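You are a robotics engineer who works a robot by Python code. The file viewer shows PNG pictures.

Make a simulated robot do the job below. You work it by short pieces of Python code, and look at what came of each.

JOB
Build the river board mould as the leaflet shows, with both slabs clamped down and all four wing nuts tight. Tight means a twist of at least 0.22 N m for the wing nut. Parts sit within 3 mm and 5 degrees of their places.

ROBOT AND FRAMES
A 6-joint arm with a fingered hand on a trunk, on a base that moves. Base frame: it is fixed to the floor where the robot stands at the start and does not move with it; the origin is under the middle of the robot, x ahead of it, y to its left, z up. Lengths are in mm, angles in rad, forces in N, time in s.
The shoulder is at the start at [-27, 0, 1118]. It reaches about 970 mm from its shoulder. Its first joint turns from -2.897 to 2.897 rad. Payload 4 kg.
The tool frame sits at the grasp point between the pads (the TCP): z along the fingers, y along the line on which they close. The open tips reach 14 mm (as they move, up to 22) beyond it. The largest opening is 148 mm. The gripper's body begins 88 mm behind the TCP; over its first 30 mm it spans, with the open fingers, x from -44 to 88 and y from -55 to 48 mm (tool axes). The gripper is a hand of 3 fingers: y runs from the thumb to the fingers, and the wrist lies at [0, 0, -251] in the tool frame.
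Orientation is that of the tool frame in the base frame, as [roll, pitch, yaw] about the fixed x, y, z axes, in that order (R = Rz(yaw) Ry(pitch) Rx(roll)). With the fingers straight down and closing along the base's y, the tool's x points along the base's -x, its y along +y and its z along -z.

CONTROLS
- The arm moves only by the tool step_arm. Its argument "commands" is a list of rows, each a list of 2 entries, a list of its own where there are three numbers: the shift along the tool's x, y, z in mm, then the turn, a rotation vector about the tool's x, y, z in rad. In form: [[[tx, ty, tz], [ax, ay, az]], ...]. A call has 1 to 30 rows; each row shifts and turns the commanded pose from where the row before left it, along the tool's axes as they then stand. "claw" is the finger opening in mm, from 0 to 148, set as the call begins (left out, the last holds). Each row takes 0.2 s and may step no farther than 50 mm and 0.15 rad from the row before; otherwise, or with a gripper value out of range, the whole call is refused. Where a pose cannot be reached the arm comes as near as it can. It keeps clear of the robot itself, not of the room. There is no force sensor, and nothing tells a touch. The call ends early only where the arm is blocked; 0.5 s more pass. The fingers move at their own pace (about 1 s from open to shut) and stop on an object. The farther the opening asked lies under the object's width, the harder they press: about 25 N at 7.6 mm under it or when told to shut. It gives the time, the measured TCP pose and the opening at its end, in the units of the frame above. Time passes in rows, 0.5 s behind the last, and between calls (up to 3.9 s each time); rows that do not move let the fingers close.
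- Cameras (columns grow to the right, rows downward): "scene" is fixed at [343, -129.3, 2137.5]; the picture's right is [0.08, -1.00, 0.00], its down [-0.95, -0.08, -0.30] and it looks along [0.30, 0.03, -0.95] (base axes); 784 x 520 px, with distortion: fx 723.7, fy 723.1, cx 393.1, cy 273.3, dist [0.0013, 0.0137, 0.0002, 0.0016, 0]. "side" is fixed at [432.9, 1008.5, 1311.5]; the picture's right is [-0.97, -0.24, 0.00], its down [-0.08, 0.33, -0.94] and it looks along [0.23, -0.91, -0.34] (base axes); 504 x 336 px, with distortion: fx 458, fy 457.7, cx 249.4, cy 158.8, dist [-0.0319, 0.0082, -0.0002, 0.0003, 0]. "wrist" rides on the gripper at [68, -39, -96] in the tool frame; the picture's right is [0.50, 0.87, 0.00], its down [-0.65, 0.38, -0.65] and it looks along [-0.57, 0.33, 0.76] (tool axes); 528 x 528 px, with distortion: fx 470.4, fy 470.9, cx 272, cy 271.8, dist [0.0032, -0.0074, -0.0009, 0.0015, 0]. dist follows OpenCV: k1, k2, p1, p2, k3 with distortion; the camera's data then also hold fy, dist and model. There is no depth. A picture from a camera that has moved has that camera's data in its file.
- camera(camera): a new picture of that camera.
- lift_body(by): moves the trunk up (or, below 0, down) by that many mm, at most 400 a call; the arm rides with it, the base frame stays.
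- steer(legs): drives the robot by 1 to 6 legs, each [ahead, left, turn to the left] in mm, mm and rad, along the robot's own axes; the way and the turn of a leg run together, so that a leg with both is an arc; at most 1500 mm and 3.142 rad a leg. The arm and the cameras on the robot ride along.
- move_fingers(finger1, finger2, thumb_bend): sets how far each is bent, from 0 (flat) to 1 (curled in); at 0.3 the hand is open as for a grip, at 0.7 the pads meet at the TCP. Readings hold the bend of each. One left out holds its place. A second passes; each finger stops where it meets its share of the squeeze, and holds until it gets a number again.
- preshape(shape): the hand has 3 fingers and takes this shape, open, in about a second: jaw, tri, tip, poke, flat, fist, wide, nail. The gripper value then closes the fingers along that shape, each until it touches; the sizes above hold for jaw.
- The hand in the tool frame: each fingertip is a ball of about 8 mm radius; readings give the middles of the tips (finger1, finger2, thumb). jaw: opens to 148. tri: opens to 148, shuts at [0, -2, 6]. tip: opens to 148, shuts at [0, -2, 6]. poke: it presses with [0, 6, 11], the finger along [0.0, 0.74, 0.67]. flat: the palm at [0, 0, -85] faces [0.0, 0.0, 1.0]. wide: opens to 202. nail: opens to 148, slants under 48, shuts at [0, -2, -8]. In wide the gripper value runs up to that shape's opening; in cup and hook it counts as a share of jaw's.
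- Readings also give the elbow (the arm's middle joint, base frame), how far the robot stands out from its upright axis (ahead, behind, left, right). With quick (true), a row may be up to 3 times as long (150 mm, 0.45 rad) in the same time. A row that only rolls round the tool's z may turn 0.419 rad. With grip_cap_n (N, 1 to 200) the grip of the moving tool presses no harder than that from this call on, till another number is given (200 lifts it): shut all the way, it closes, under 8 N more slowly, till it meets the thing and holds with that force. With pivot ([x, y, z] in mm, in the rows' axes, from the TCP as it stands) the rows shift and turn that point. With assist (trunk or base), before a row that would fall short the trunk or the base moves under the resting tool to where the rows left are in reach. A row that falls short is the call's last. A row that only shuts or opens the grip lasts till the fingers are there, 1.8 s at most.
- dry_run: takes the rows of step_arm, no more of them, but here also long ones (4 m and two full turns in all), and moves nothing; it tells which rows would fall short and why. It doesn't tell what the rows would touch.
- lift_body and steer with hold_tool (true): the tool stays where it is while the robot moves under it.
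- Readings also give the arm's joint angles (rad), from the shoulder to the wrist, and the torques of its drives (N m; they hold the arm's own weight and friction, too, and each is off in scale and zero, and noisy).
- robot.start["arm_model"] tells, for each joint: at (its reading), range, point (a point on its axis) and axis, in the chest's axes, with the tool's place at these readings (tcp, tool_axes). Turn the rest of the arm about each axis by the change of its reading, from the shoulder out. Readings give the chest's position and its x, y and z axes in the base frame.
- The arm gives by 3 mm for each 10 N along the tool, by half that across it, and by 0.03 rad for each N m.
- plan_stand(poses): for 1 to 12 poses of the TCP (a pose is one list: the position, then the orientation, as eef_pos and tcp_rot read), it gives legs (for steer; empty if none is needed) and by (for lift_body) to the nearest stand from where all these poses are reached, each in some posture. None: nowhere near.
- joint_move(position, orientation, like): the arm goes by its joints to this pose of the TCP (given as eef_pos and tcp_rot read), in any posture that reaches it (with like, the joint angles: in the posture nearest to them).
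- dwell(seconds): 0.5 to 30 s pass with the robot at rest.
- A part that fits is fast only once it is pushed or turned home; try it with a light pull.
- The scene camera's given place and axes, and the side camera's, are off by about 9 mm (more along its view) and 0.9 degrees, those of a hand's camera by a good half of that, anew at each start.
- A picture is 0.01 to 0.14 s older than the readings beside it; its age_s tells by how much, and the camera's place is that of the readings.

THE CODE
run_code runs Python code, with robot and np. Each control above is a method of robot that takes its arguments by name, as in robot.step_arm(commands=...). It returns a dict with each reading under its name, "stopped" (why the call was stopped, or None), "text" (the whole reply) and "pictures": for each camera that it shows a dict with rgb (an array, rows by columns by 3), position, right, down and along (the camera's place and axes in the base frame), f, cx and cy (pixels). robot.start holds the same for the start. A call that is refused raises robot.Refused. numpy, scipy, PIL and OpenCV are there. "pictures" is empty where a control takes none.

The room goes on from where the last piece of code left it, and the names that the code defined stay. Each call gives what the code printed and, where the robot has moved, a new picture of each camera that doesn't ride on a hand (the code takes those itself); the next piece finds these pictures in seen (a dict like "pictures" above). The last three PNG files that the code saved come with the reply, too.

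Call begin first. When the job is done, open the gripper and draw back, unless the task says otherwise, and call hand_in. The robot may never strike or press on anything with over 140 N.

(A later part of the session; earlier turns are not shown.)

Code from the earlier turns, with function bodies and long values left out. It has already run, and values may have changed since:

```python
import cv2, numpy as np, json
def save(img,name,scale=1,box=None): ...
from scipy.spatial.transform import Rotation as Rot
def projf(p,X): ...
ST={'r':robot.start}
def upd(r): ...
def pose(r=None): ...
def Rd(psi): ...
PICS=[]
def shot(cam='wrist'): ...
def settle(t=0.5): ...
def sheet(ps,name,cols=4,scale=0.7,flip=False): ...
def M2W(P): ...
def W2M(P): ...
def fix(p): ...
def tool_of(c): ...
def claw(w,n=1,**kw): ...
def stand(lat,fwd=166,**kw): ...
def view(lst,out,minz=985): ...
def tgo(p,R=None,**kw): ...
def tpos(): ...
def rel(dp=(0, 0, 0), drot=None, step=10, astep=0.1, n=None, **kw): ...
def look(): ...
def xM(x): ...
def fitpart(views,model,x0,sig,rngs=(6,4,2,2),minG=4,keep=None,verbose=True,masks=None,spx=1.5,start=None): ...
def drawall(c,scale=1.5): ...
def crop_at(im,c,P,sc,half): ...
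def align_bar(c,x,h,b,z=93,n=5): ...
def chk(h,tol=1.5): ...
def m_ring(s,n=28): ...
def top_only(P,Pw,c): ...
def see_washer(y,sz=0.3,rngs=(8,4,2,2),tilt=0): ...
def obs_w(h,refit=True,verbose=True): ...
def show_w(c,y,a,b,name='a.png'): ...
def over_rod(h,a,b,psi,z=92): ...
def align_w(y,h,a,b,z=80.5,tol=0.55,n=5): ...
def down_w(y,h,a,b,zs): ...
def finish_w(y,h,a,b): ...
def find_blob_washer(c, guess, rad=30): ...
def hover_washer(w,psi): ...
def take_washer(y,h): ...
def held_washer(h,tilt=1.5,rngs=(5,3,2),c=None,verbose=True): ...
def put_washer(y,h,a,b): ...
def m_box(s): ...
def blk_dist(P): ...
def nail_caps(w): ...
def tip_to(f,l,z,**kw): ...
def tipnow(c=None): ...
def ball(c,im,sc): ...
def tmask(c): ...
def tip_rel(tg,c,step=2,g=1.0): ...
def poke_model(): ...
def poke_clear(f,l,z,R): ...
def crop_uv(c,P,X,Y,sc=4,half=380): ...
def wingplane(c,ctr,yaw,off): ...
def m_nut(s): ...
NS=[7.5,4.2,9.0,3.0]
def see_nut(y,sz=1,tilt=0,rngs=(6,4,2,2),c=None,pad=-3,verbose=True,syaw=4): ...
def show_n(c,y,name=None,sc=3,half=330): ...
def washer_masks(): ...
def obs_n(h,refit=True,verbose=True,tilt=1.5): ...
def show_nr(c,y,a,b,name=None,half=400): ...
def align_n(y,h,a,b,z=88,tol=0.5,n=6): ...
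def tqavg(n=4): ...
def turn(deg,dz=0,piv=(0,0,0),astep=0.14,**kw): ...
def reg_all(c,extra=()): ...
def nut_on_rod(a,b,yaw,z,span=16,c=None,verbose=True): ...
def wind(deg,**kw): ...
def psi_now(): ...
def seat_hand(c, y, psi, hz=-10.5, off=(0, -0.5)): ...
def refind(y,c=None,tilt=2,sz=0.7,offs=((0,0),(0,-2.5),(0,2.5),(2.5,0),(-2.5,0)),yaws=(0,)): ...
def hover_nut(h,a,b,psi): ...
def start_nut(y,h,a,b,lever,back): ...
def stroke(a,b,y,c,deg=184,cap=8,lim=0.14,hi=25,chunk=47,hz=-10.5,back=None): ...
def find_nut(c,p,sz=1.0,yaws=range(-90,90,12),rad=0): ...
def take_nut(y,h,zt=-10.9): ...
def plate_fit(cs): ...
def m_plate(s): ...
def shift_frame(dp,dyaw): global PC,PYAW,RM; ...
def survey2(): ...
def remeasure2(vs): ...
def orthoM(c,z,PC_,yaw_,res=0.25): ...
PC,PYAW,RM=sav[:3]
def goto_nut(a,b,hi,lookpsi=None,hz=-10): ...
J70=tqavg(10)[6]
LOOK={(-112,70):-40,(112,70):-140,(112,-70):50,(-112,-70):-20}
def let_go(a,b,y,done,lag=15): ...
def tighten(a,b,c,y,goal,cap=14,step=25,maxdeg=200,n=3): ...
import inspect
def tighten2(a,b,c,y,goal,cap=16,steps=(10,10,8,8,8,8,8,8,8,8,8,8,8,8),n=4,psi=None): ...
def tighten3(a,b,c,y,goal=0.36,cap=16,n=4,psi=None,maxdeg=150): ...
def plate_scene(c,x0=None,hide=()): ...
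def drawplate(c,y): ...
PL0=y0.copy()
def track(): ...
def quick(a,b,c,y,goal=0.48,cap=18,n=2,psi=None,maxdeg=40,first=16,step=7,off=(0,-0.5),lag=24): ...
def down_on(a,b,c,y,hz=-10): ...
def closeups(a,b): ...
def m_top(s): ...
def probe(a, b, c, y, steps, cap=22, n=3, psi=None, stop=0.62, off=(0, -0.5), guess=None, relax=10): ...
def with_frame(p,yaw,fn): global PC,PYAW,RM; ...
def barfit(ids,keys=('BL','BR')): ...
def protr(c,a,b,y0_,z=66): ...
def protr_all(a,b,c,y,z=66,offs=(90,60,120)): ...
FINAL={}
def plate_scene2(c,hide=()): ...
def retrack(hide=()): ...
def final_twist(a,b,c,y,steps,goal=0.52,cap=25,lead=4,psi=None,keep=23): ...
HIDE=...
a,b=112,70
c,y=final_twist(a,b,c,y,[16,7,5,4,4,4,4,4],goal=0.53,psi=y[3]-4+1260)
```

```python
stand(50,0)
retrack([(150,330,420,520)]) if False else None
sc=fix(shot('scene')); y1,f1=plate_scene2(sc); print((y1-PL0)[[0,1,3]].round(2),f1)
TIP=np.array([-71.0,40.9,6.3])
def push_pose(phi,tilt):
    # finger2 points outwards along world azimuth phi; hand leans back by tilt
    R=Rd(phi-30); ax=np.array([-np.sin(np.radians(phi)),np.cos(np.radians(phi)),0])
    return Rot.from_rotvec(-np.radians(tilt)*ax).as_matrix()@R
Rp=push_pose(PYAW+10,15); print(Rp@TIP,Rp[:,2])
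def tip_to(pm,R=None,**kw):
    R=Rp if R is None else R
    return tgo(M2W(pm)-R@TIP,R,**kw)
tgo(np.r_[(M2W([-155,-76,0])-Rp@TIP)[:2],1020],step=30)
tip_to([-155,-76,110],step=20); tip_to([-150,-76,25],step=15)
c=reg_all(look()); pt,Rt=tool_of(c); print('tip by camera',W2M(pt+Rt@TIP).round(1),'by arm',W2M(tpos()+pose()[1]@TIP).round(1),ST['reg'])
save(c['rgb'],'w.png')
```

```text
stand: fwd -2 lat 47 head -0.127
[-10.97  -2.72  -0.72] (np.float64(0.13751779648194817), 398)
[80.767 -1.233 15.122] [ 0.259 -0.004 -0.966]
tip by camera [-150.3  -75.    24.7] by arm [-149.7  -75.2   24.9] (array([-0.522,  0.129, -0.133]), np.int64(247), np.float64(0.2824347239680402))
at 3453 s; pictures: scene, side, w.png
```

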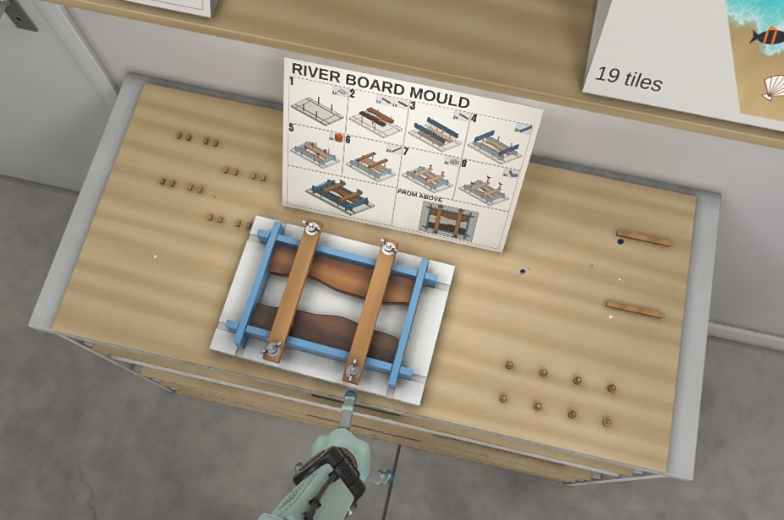

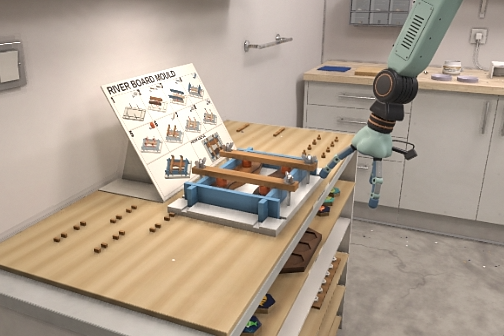

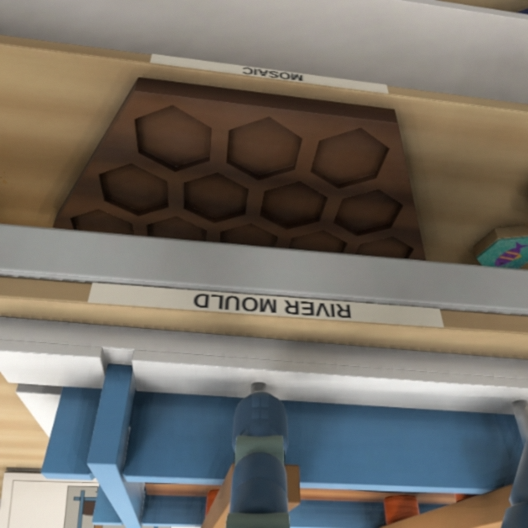

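```python
tip_to([-146,-76,2],step=8); tip_to([-145,-76,-4.5],step=3)
c=reg_all(look()); pt,Rt=tool_of(c); print('tip by camera',W2M(pt+Rt@TIP).round(1),ST['r']['fingertips']); T0=tqavg(2)
HP=[(325,380,380,440)]
def perr():
    sc=fix(shot('scene')); y1,f1=plate_scene(sc,hide=HP); shift_frame(y1[:3]-PC,y1[3]-PYAW); e=RM.T@(y1[:3]-PL0[:3]); return np.r_[e[:2],y1[3]-PL0[3]]
print('err',perr().round(2))
rel(RM@[5,0,0],step=2.5); print(perr().round(2),(np.array(ST['r']['joint torques'])-T0).round(1),ST['r']['fingertips'][1])
for i in range(3):
    rel(RM@[2.8,1.1,0],step=1.5); print(perr().round(2),(np.array(ST['r']['joint torques'])-T0).round(1),ST['r']['fingertips'][1])
save(look()['rgb'],'w.png')
```

```text
tip by camera [-143.8  -77.6   -4.6] [[71.2, 40.4, 6.4], [-71.0, 40.9, 6.3], [-0.2, -81.7, 6.0]]
err [-10.08  -4.72  -0.67]
[-10.07  -4.72  -0.68] [ 0.2  0.4  0.3 -0.4 -0.   0.  -0. ] [-71.0, 40.9, 6.3]
[-10.08  -4.72  -0.67] [-0.1 -1.4  0.2 -0.8  0.1 -0.2 -0.1] [-69.4, 39.8, 7.0]
[-10.07  -4.72  -0.67] [-0.9 -0.7 -0.4 -2.5 -0.  -0.3  0. ] [-68.3, 38.6, 7.4]
[-10.05  -4.71  -0.67] [-0.8 -2.4 -0.  -4.5  0.1 -0.8 -0.1] [-68.1, 38.7, 8.3]
at 3462 s; pictures: scene, side, w.png
```

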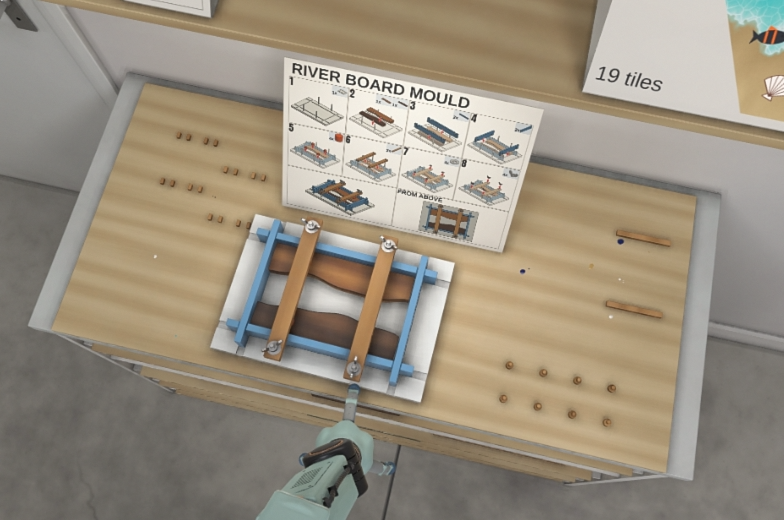

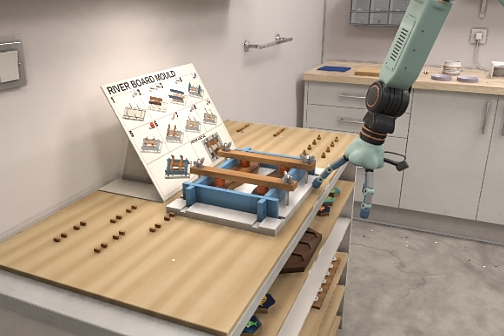

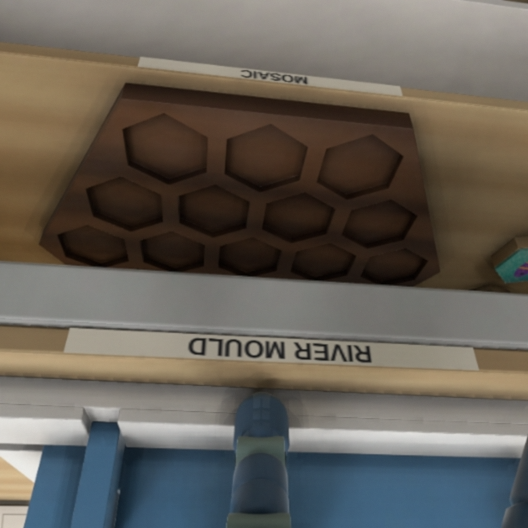

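```python
def perr():
    sc=fix(shot('scene')); y1,f1=plate_scene2(sc,hide=HP); shift_frame(y1[:3]-PC,y1[3]-PYAW); e=RM.T@(y1[:3]-PL0[:3]); ST['sc']=(sc,y1); return np.r_[e[:2],y1[3]-PL0[3]]
settle(); print(perr().round(2),(tqavg(2)-T0).round(1),ST['r']['fingertips'][1],W2M(tpos()+pose()[1]@np.array(ST['r']['fingertips'][1])).round(1))
save(drawplate(*ST['sc']),'pl.png')
```

```text
[-6.02 -3.94 -0.16] [-0.4 -3.3 -0.2 -3.8  0.3 -0.8 -0.1] [-71.6, 40.9, 6.8] [-138.4  -75.6   -5.6]
at 3463 s; pictures: scene, side, pl.png
```

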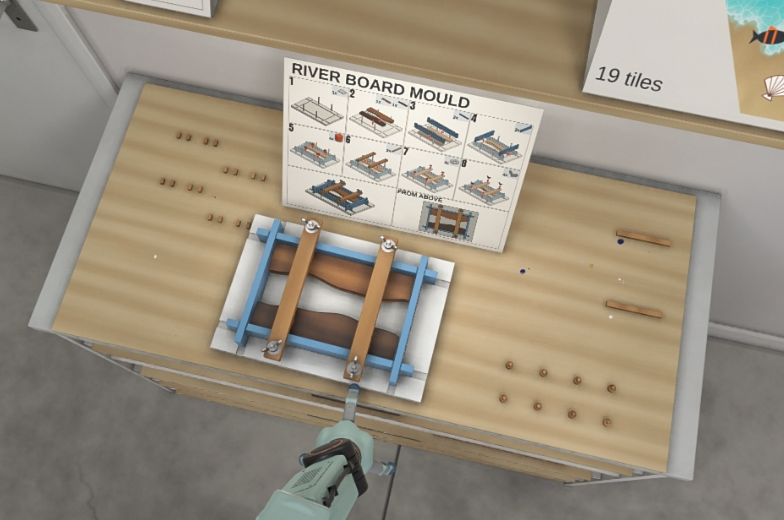

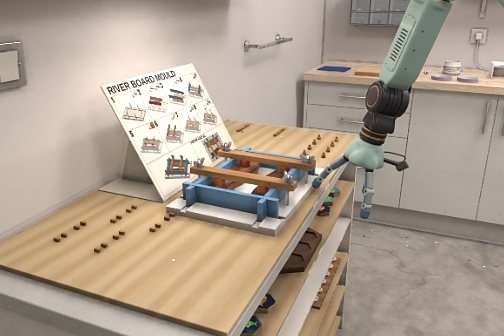

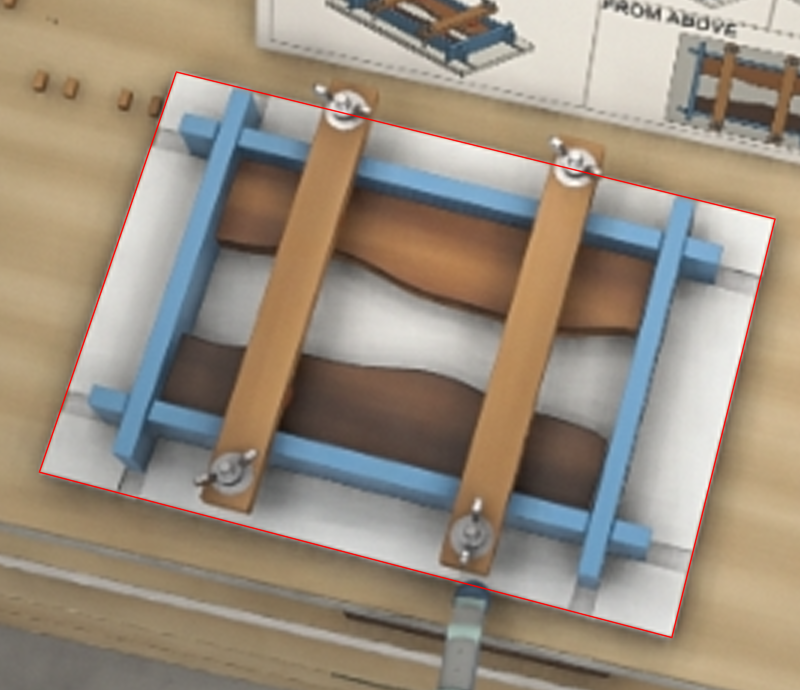

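```python
for i in range(6):
    e=perr(); 
    if e[0]>-1.3: break
    s=min(2.0,-e[0]-0.6)
    rel(RM@[s,0.65*s,0],step=1); settle(1.0); settle(1.0); settle(1.0)
    print(perr().round(2),(np.array(ST['r']['joint torques'])-T0).round(1),ST['r']['fingertips'][1],W2M(tpos()+pose()[1]@np.array(ST['r']['fingertips'][1])).round(1))
    f=np.array(ST['r']['fingertips'][1])
    if np.linalg.norm(f-TIP)>2.5: settle(2.0); print('  wait',perr().round(2),ST['r']['fingertips'][1])
rel(RM@[-12,0,4],step=4); print(perr().round(2))
save(drawplate(*ST['sc']),'pl.png')
```

```text
[-4.64 -3.61  0.  ] [-1.1 -3.5  0.2 -4.2  0.1 -0.9 -0.2] [-71.8, 41.4, 6.0] [-139.   -74.4   -4.5]
[-2.42 -2.91  0.2 ] [-0.8 -2.9 -0.2 -4.2 -0.  -0.8 -0.2] [-72.2, 42.2, 4.9] [-138.2  -73.1   -2.8]
[-1.74 -2.69  0.26] [-1.4 -2.6 -0.1 -4.1 -0.1 -0.8 -0.1] [-70.9, 40.6, 6.5] [-139.7  -72.1   -4.8]
[-0.92 -2.45  0.34] [-1.6 -3.3  0.1 -4.4  0.  -1.  -0.2] [-71.1, 40.9, 6.1] [-138.7  -70.5   -3.8]
[-1.   -2.48  0.33]
at 3480 s; pictures: scene, side, pl.png
```

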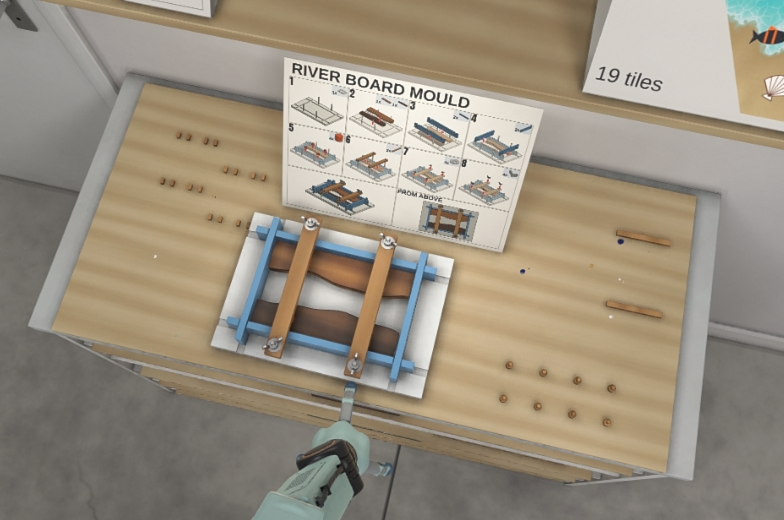

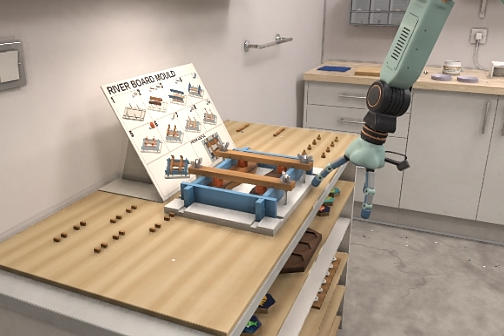

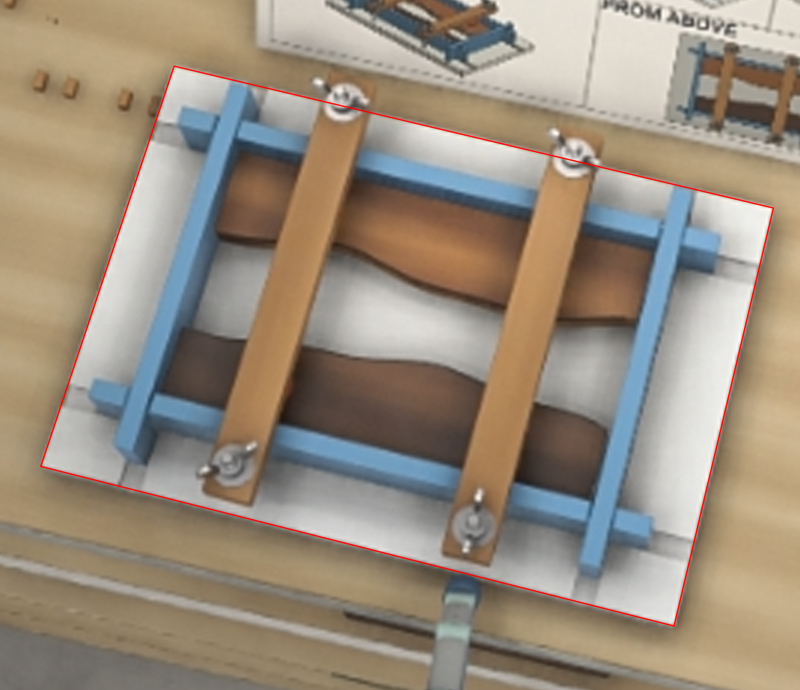

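```python
tip_to([-158,-72,40],step=15); tip_to([-160,-72,140],step=25)
Rq=push_pose(PYAW+90,-15)
for nm_,t_ in (('f1',[71.2,40.4,6.4]),('th',[-0.2,-81.7,6.0])): print(nm_,(RM.T@Rq@(np.array(t_)-TIP)+[-40,-203,-4.5]).round(0))
Rp=Rq
tip_to([-40,-208,140],step=30); print(ST['r']['stopped'],ST['r']['joint angles'])
tip_to([-40,-206,30],step=15)
c=reg_all(look()); pt,Rt=tool_of(c); print('tip by camera',W2M(pt+Rt@TIP).round(1),'by arm',W2M(tpos()+pose()[1]@TIP).round(1),ST['reg'])
save(c['rgb'],'w.png')
```

```text
f1 [-111. -322.   27.]
th [  31. -321.   28.]
None [0.291, 0.869, 0.0, 0.831, -0.227, 1.295, -2.808]
tip by camera [ -40.2 -207.8   29.5] by arm [ -40.1 -207.3   29. ] (array([-0.474, -0.241,  0.123]), np.int64(74), np.float64(0.21935583546872994))
at 3488 s; pictures: scene, side, w.png
```

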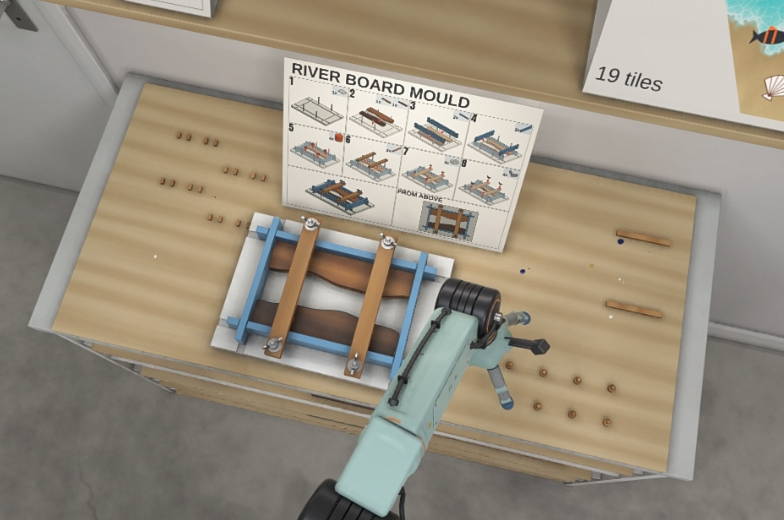

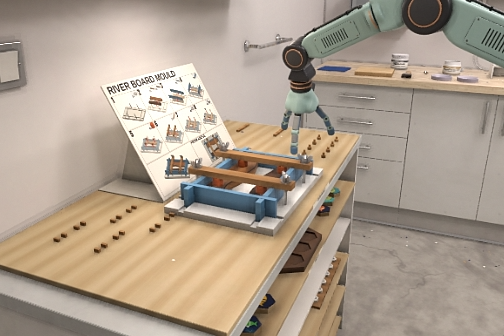

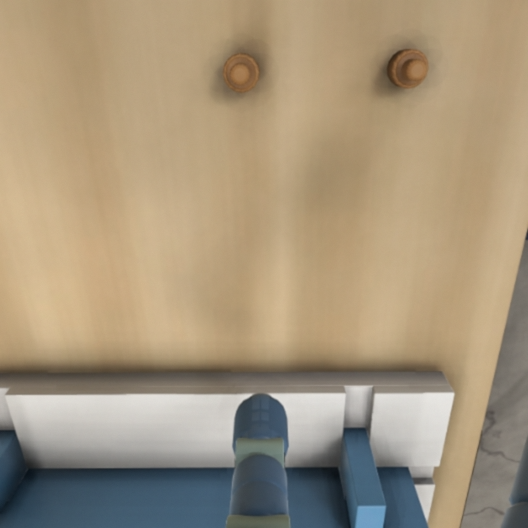

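```python
Rp=push_pose(PYAW+90,-21); HP=[(330,255,560,440)]
tip_to([-40,-206,20],step=8); tip_to([-40,-204,-4],step=5); T0=tqavg(2)
c=reg_all(look()); pt,Rt=tool_of(c); tm=W2M(pt+Rt@TIP); print('tip by camera',tm.round(1),ST['r']['fingertips'],perr().round(2))
rel(RM@[0,-198.5-tm[1],0],step=2); settle(1.0)
for i in range(7):
    e=perr(); print(e.round(2),(np.array(ST['r']['joint torques'])-T0).round(1),ST['r']['fingertips'][1],ST['fit'])
    if e[1]>-1.0: break
    if np.linalg.norm(np.array(ST['r']['fingertips'][1])-TIP)<1.5: rel(RM@[0,1.0,0],step=1)
    settle(1.5); settle(1.5)
rel(RM@[0,-10,3],step=4); tip_to([-40,-212,140],step=20)
HP=[(330,230,560,440)]; print(perr().round(2))
```

```text
tip by camera [ -39.3 -201.4   -1.5] [[71.2, 40.4, 6.4], [-70.2, 41.1, 4.7], [-0.2, -81.7, 6.0]] [-1.02 -2.71  0.32]
[-1.02 -2.71  0.32] [-0.3 -0.2  0.1 -0.2 -0.  -0.   0. ] [-70.2, 41.1, 4.7] (np.float64(0.07934929261112952), 266)
[-1.03 -2.71  0.32] [ 0.   0.3  0.3 -0.3 -0.   0.   0. ] [-70.2, 41.1, 4.7] (np.float64(0.079977813685396), 265)
[-1.03 -2.71  0.32] [-0.2  0.4  0.4 -0.3 -0.   0.  -0. ] [-70.2, 41.1, 4.7] (np.float64(0.07671719433541623), 265)
[-1.03 -2.71  0.32] [-0.4  0.1  0.   0.5  0.  -0.   0. ] [-70.2, 41.1, 4.7] (np.float64(0.07925013908184828), 266)
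[-1.02 -2.71  0.32] [-0.2 -0.3  0.4 -0.3 -0.  -0.  -0. ] [-70.2, 41.1, 4.7] (np.float64(0.07584453064497174), 266)
[-1.02 -2.7   0.33] [-0.1  0.1  0.2  0.7  0.  -0.   0. ] [-70.2, 41.1, 4.7] (np.float64(0.07541656385023213), 265)
[-1.03 -2.71  0.33] [-0.3  0.3 -0.1  0.3 -0.  -0.  -0. ] [-70.2, 41.1, 4.7] (np.float64(0.0774095509474039), 266)
[-1.06 -2.7   0.32]
at 3517 s; pictures: scene, side
```

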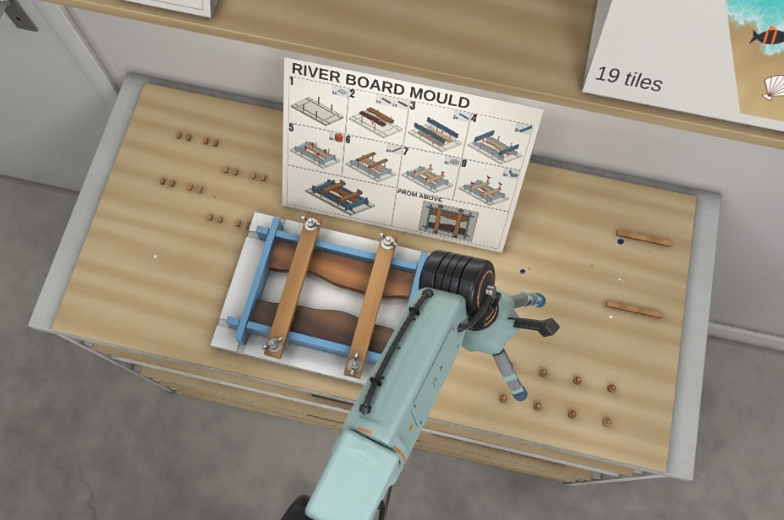

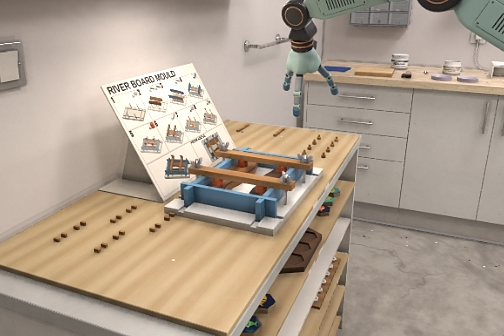

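```python
HP=[(330,255,560,440)]
tip_to([-40,-208,20],step=20); print(ST['r']['fingertips'][1]); tip_to([-40,-207,-3],step=5); T0=tqavg(2); F0=np.array(ST['r']['fingertips'][1])
cw=look(); c=reg_all(cw); pt,Rt=tool_of(c); tm=W2M(pt+Rt@F0); ta=W2M(tpos()+pose()[1]@F0); print('tip by camera',tm.round(1),'arm',ta.round(1),F0,ST['reg'])
rel(RM@[0,-200-ta[1],0],step=2); settle(1.0)
for i in range(12):
    e=perr(); f=np.array(ST['r']['fingertips'][1]); dT=np.array(ST['r']['joint torques'])-T0; print(e.round(2),dT.round(1),f,W2M(tpos()+pose()[1]@f).round(1))
    if e[1]>-1.2 or abs(dT[0])>14: break
    if np.linalg.norm(f-F0)<2.5: rel(RM@[0,1.0,0],step=1)
    settle(1.5); settle(1.0)
cw2=look()
rel(RM@[0,-10,3],step=4); tip_to([-40,-212,140],step=20)
HP=[(330,230,560,440)]; print(perr().round(2)); sheet([cw['rgb'],cw2['rgb']],'w.png',2,1)
```

```text
[-70.2, 41.1, 4.7]
tip by camera [ -40.5 -208.3   -2.8] arm [ -40.4 -207.4   -2.1] [-70.2  41.1   4.7] (array([-0.448, -0.488, -0.356]), np.int64(33), np.float64(0.2709335750240726))
[-1.01 -2.71  0.33] [-0.   0.   0.2 -0.1 -0.  -0.   0. ] [-70.2  41.1   4.7] [ -40.9 -199.3   -2.4]
[-1.02 -2.71  0.33] [ 0.3 -0.1 -0.5 -0.1 -0.  -0.   0. ] [-70.2  41.1   4.7] [ -41.3 -199.1   -2.3]
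[-1.03 -2.71  0.32] [ 0.7  0.4 -0.1  0.4 -0.  -0.   0. ] [-70.2  41.1   4.7] [ -41.3 -199.1   -2.3]
[-1.02 -2.65  0.32] [-0.8  1.3  0.1  0.6  0.4  0.1 -0. ] [-70.2  41.4   6.4] [ -40.5 -198.4   -3.6]
[-1.02 -2.68  0.33] [-1.1  1.2  0.5  0.6  0.6  0.1 -0. ] [-71.3  40.9   5.6] [ -39.6 -197.6   -3.2]
[-1.02 -2.61  0.32] [-3.2  2.  -0.4  1.   1.2  0.1 -0.1] [-71.1  41.    6.2] [ -40.3 -197.2   -3.4]
[-1.04 -2.54  0.32] [-3.7  1.6 -0.4  1.   1.6  0.1 -0.1] [-70.2  41.1   6.1] [ -40.6 -198.    -3.1]
[-1.04 -2.49  0.31] [-4.7  2.3 -0.1  1.2  1.8  0.1 -0. ] [-69.3  41.1   5.6] [ -40.9 -198.5   -2.5]
[-1.11 -0.31  0.17] [-4.7  1.8  0.   0.9  1.8 -0.   0. ] [-71.9  40.6   5. ] [ -38.9 -197.7   -2.2]
[-1.14 -0.17  0.17]
at 3552 s; pictures: scene, side, w.png
```

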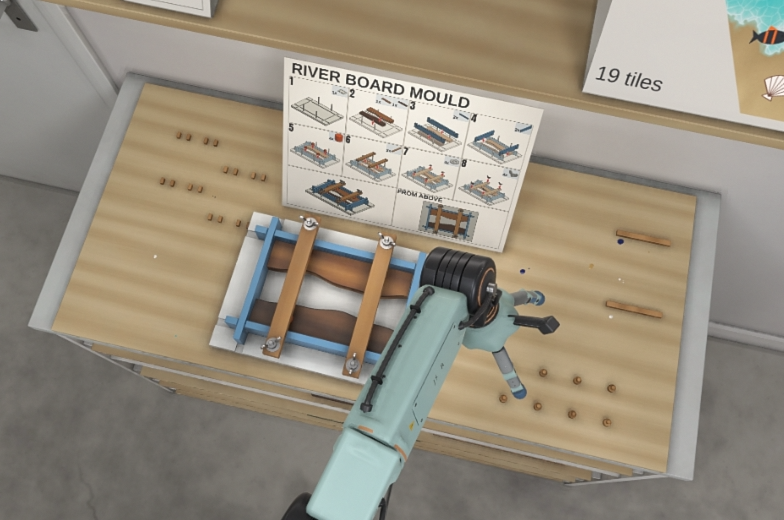

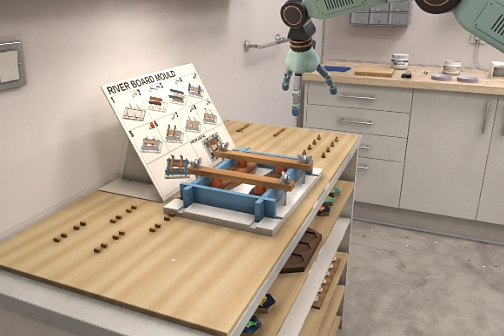

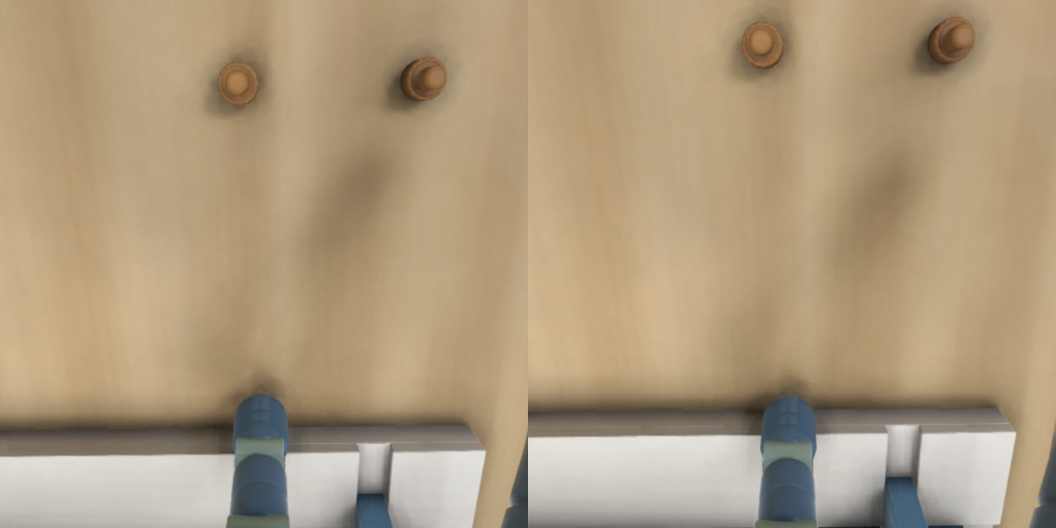

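```python
tgo(np.r_[M2W([-150,-120,0])[:2],1040],Rd(-20),step=30)
tgo(np.r_[M2W([-240,-40,0])[:2],1040],Rd(-20),step=30)
HP=[]; e=perr(); print('plate',e.round(2),ST['fit'])
stand(92,185)
vs=survey2(); remeasure2(vs)
for (a,b),(hold,ry) in FINAL.items():
    x0=np.r_[M2W([a,b,66]),ry+PYAW,0,0,NS]
    yy=fitpart(vs,m_nut,x0,[0.5,0.5,1.5,6,0,0,0,0,0,0],rngs=(4,3,2),verbose=False,minG=3)
    print('nut',(a,b),'held %.2f'%hold,'M',xM(yy)[:3].round(1),'angle from seat %.1f'%(yy[3]-PYAW-ry),'%.2f %d'%ST['fit'])
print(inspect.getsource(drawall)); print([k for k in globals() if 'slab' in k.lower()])
sheet([v['rgb'] for v in vs],'sv.png',3,1)
```

```text
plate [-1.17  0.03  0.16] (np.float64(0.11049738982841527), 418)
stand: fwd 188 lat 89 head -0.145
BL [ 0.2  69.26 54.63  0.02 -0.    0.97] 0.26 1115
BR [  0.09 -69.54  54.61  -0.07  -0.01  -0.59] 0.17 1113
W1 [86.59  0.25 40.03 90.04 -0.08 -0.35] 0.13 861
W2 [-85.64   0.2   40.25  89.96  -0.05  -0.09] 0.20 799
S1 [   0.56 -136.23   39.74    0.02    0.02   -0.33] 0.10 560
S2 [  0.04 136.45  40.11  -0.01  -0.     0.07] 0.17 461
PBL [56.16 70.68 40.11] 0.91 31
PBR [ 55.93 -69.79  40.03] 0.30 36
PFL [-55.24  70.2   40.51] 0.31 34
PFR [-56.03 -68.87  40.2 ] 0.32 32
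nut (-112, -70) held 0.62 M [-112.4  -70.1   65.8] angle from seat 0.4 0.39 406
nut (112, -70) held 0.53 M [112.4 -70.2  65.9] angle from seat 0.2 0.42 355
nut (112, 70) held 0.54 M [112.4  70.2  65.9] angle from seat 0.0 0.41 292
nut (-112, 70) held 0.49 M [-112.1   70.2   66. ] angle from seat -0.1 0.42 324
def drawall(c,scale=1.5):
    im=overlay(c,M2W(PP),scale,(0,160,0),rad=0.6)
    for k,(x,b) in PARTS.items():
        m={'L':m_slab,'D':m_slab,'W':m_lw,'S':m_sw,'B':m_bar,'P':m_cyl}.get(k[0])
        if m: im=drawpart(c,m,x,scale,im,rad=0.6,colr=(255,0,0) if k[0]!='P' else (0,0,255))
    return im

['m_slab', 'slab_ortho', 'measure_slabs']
at 3573 s; pictures: scene, side, sv.png
```

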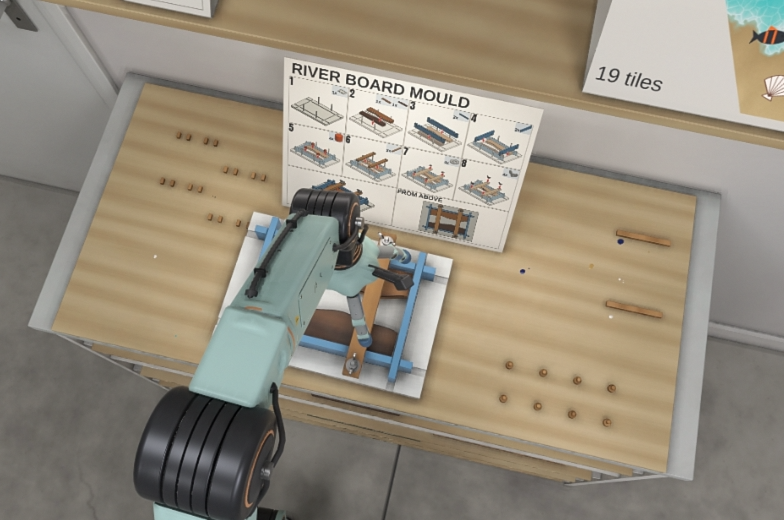

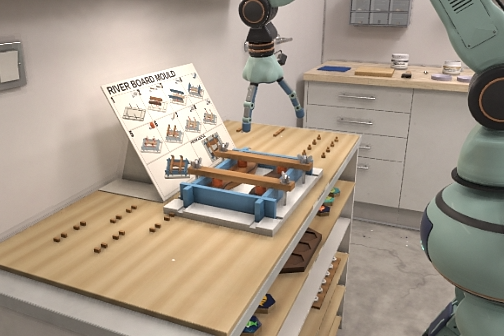

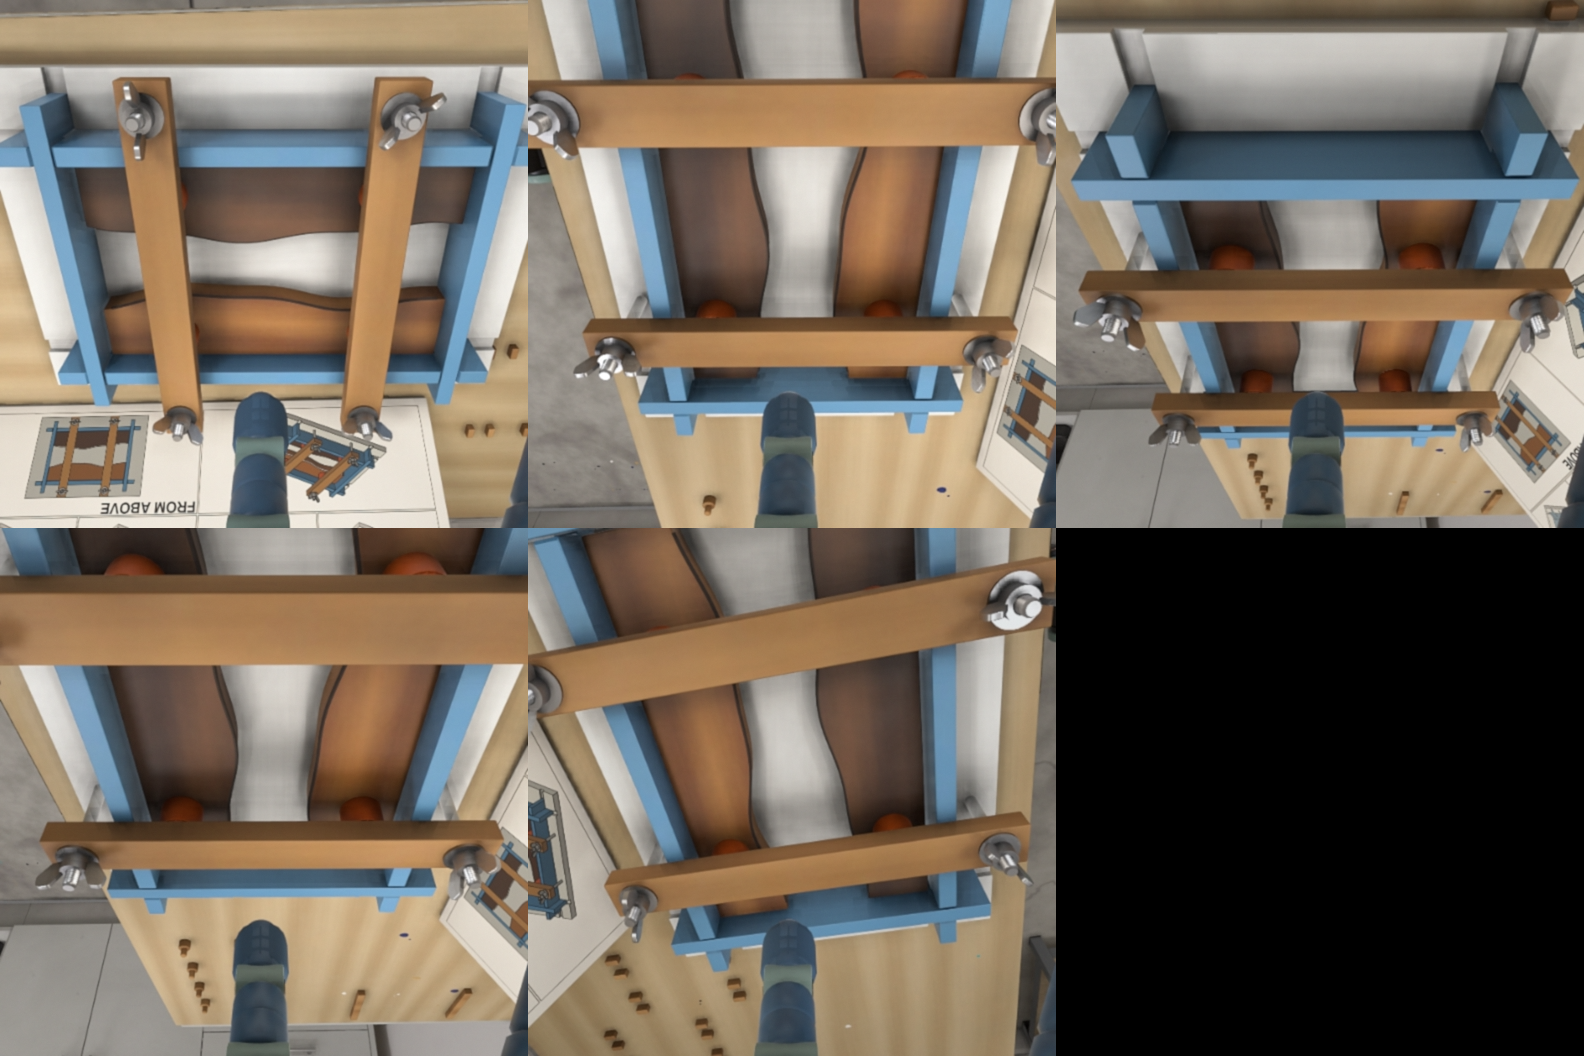

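```python
def ortho_(c,z=19.8,s=3):
    X,Y=np.meshgrid(np.arange(95,-95,-1/s),np.arange(145,-145,-1/s),indexing='ij')
    uv=projf(c,M2W(np.c_[X.ravel(),Y.ravel(),np.full(X.size,z)])).astype(np.float32)
    return cv2.remap(c['rgb'],uv[:,0].reshape(X.shape),uv[:,1].reshape(X.shape),cv2.INTER_CUBIC)
now=[ortho_(v) for v in vs]
old=with_frame([687.39,-7.27],-10.25,lambda:[ortho_(reg_all(fix(PICS[i]))) for i in (754,755,756,757,758)])
def edge_x(im,x0,x1,ys,s=3):
    g=im.astype(float).mean(2); out=[]
    for y_ in ys:
        col_=g[int((95-x1)*s):int((95-x0)*s),int((145-y_)*s)-3:int((145-y_)*s)+4].mean(1); d=np.abs(np.gradient(cv2.GaussianBlur(col_[:,None],(0,0),1.5)[:,0])); out.append(x1-np.argmax(d)/s)
    return np.round(out,1)
ys=[-20,0,20,40]
print('light slab edge now',edge_x(now[1],10,55,ys),'before',edge_x(old[1],10,55,ys))
print('dark slab edge now',edge_x(now[1],-55,-10,ys),'before',edge_x(old[1],-55,-10,ys))
ys=[-110,-30,0,30,110]
print('dark slab edge (front view) now',edge_x(now[0],-50,-10,ys),'before',edge_x(old[0],-50,-10,ys))
im=np.vstack([np.hstack([old[0],now[0]]),np.hstack([old[1],now[1]])]); save(cv2.resize(im,None,fx=0.85,fy=0.85,interpolation=cv2.INTER_AREA),'or.png')
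```

```text
light slab edge now [26.7 27.3 31.3 36.7] before [26.3 24.3 31.3 36.3]
dark slab edge now [-18.7 -19.3 -23.3 -26. ] before [-19.3 -20.  -24.  -26.7]
dark slab edge (front view) now [-28.  -19.3 -21.3 -26.7 -34.3] before [-28.7 -20.3 -22.7 -27.7 -35.3]
at 3573 s; pictures: or.png
```

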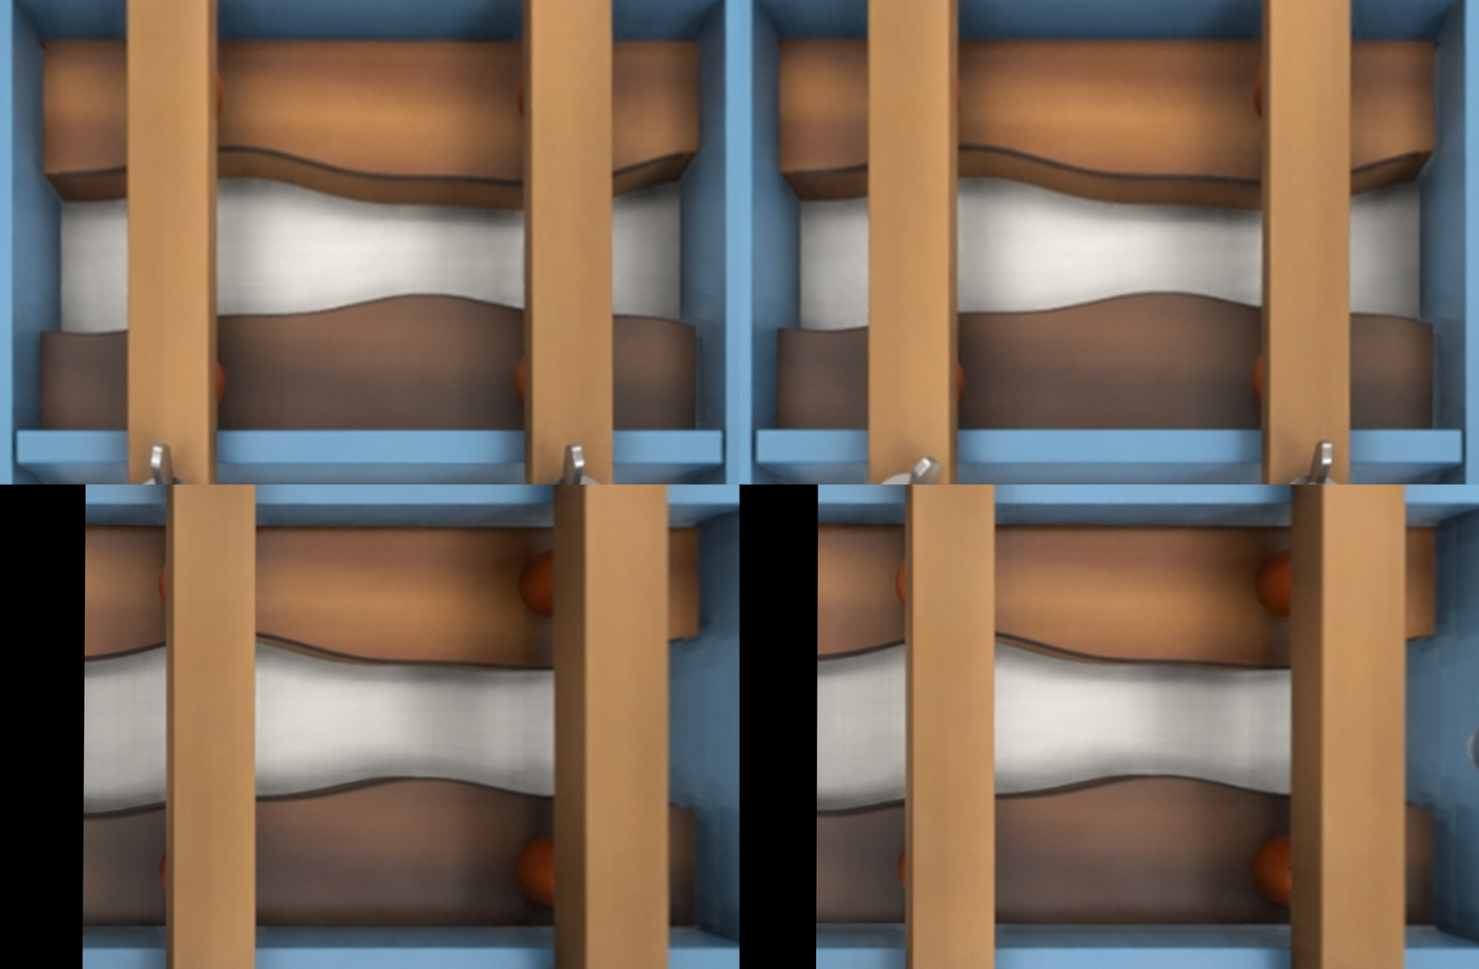

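```python
big=[]
for v in (vs[1],vs[4]):
    X,Y=np.meshgrid(np.arange(-66,-92,-1/12),np.arange(50,-50,-1/8),indexing='ij')
    uv=projf(v,M2W(np.c_[X.ravel(),Y.ravel(),np.full(X.size,19.8)])).astype(np.float32)
    im=cv2.remap(v['rgb'],uv[:,0].reshape(X.shape),uv[:,1].reshape(X.shape),cv2.INTER_CUBIC); im=np.clip(im.astype(float)*1.8,0,255).astype(np.uint8)
    for x_ in (-76,-78,-80): cv2.line(im,(0,int((-66-x_)*12)),(40,int((-66-x_)*12)),(255,255,0),1); cv2.putText(im,str(x_),(44,int((-66-x_)*12)+4),0,0.45,(255,255,0),1)
    X2=-X[::-1]
    uv=projf(v,M2W(np.c_[X2.ravel(),Y.ravel(),np.full(X.size,19.8)])).astype(np.float32)
    im2=cv2.remap(v['rgb'],uv[:,0].reshape(X.shape),uv[:,1].reshape(X.shape),cv2.INTER_CUBIC); im2=np.clip(im2.astype(float)*1.5,0,255).astype(np.uint8)
    for x_ in (76,78,80): cv2.line(im2,(0,int((92-x_)*12)),(40,int((92-x_)*12)),(255,255,0),1); cv2.putText(im2,str(x_),(44,int((92-x_)*12)+4),0,0.45,(255,255,0),1)
    big.append(np.vstack([im2,im]))
save(np.hstack(big),'or.png')
```

```text
at 3573 s; pictures: or.png
```

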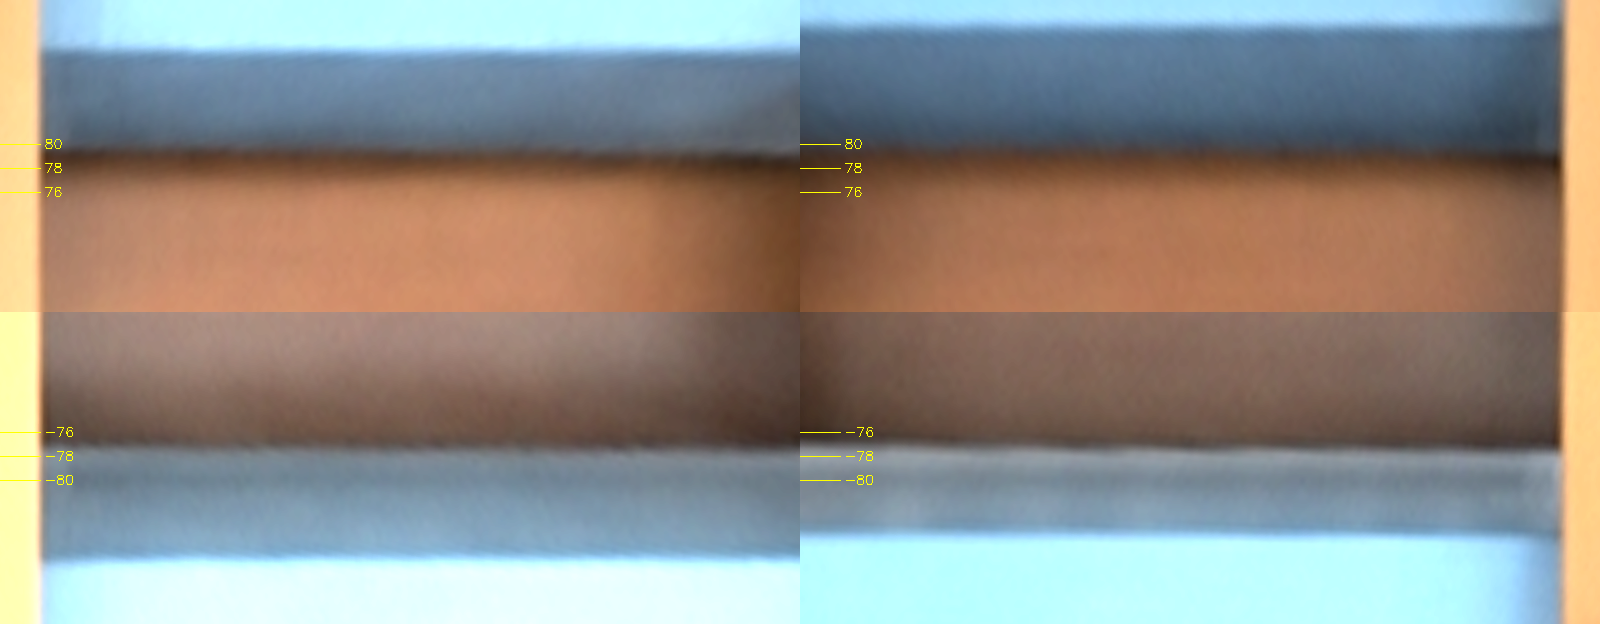

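```python
ims=[]
for i in range(1,21):
    p=PICS[i]
    if p['cam']=='wrist':
        im=cv2.resize(p['rgb'],(310,310),interpolation=cv2.INTER_AREA).copy(); cv2.putText(im,str(i),(5,20),0,0.7,(255,0,0),2); ims.append(im)
sheet(ims,'all.png',5,1)
```

```text
at 3573 s; pictures: all.png
```

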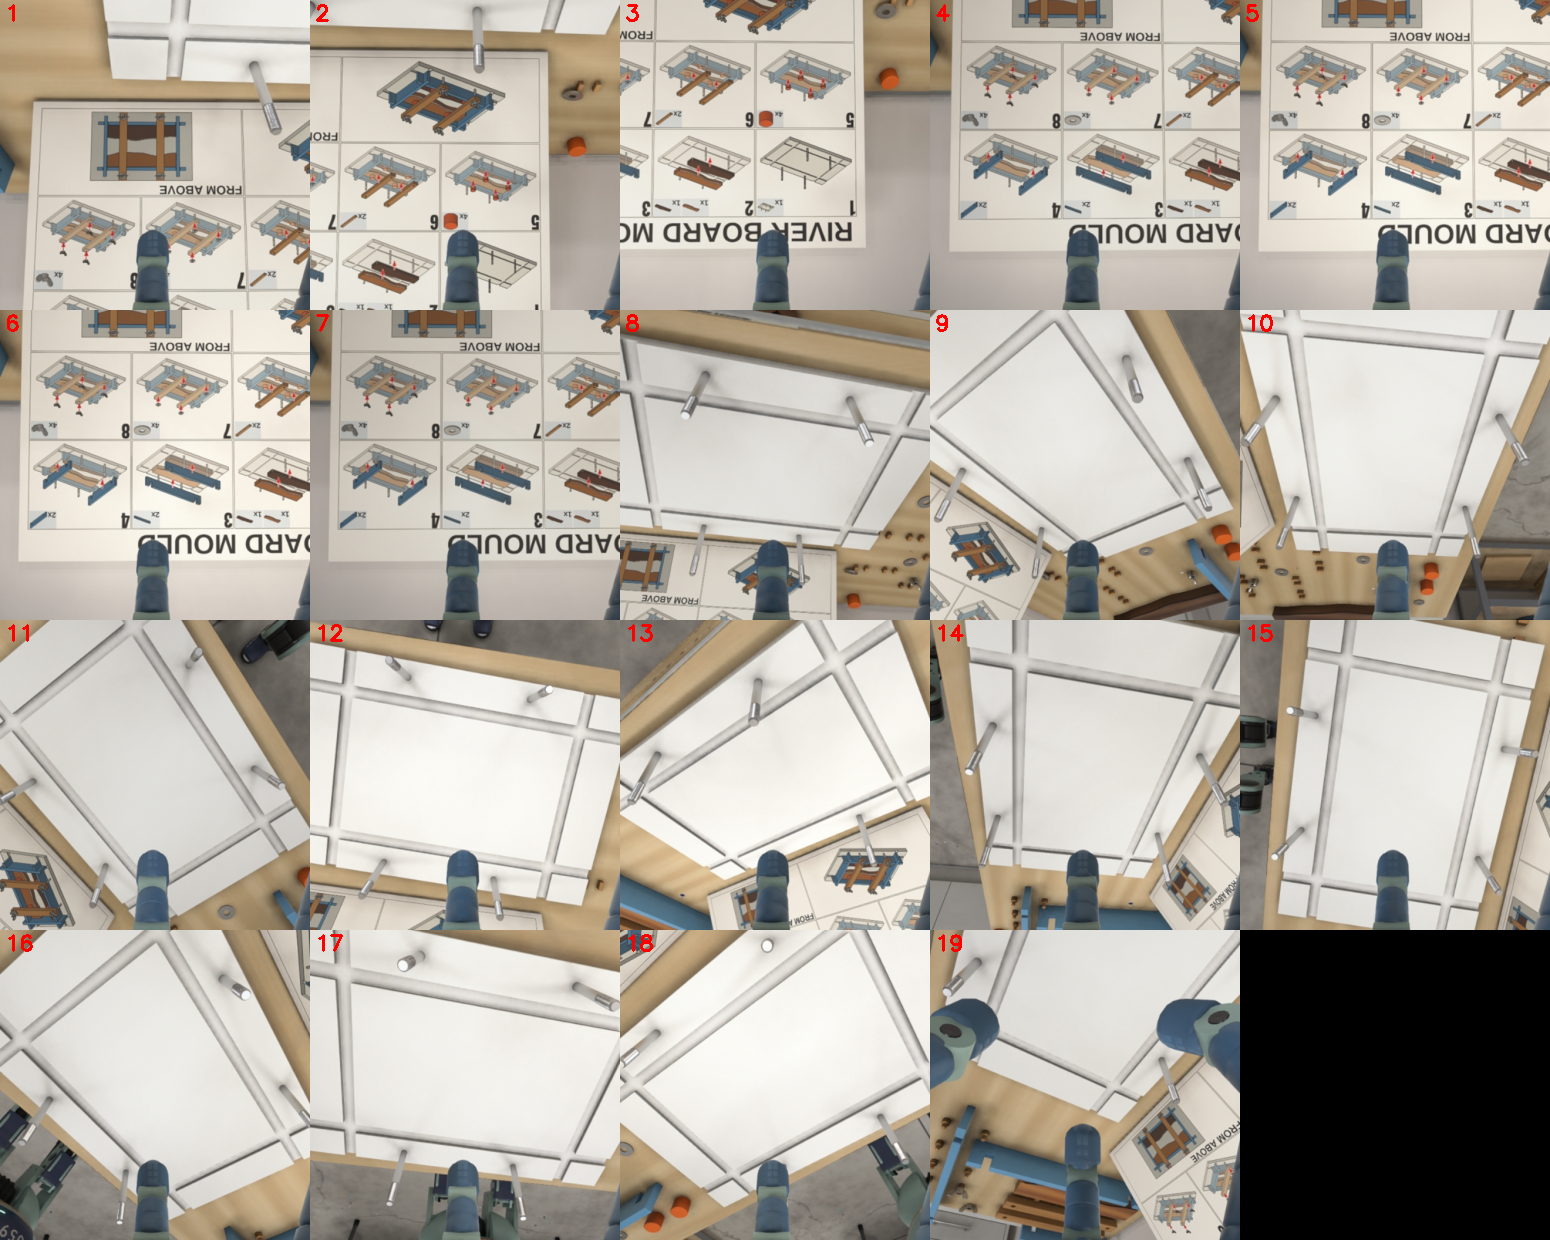

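```python
ws=[]
view([(M2W([-50,0,20]),260,PYAW,78),(M2W([-50,90,20]),260,PYAW+80,70),(M2W([-50,-90,20]),260,PYAW-90,70),(M2W([-50,0,20]),260,PYAW-180,70)],ws,minz=985)
ws=[reg_all(c) for c in ws]; print(len(ws))
p=PICS[1]; im=cv2.resize(p['rgb'][170:330,135:350],None,fx=7,fy=7,interpolation=cv2.INTER_CUBIC); save(im,'plan.png')
sheet([ortho_(c) for c in ws],'or.png',2,0.9)
```

```text
skip [638.176   1.183 899.42 ] -9.973821843136475 78 204.09732943182874 984.3801217191091
3
at 3584 s; pictures: scene, side, plan.png, or.png
```

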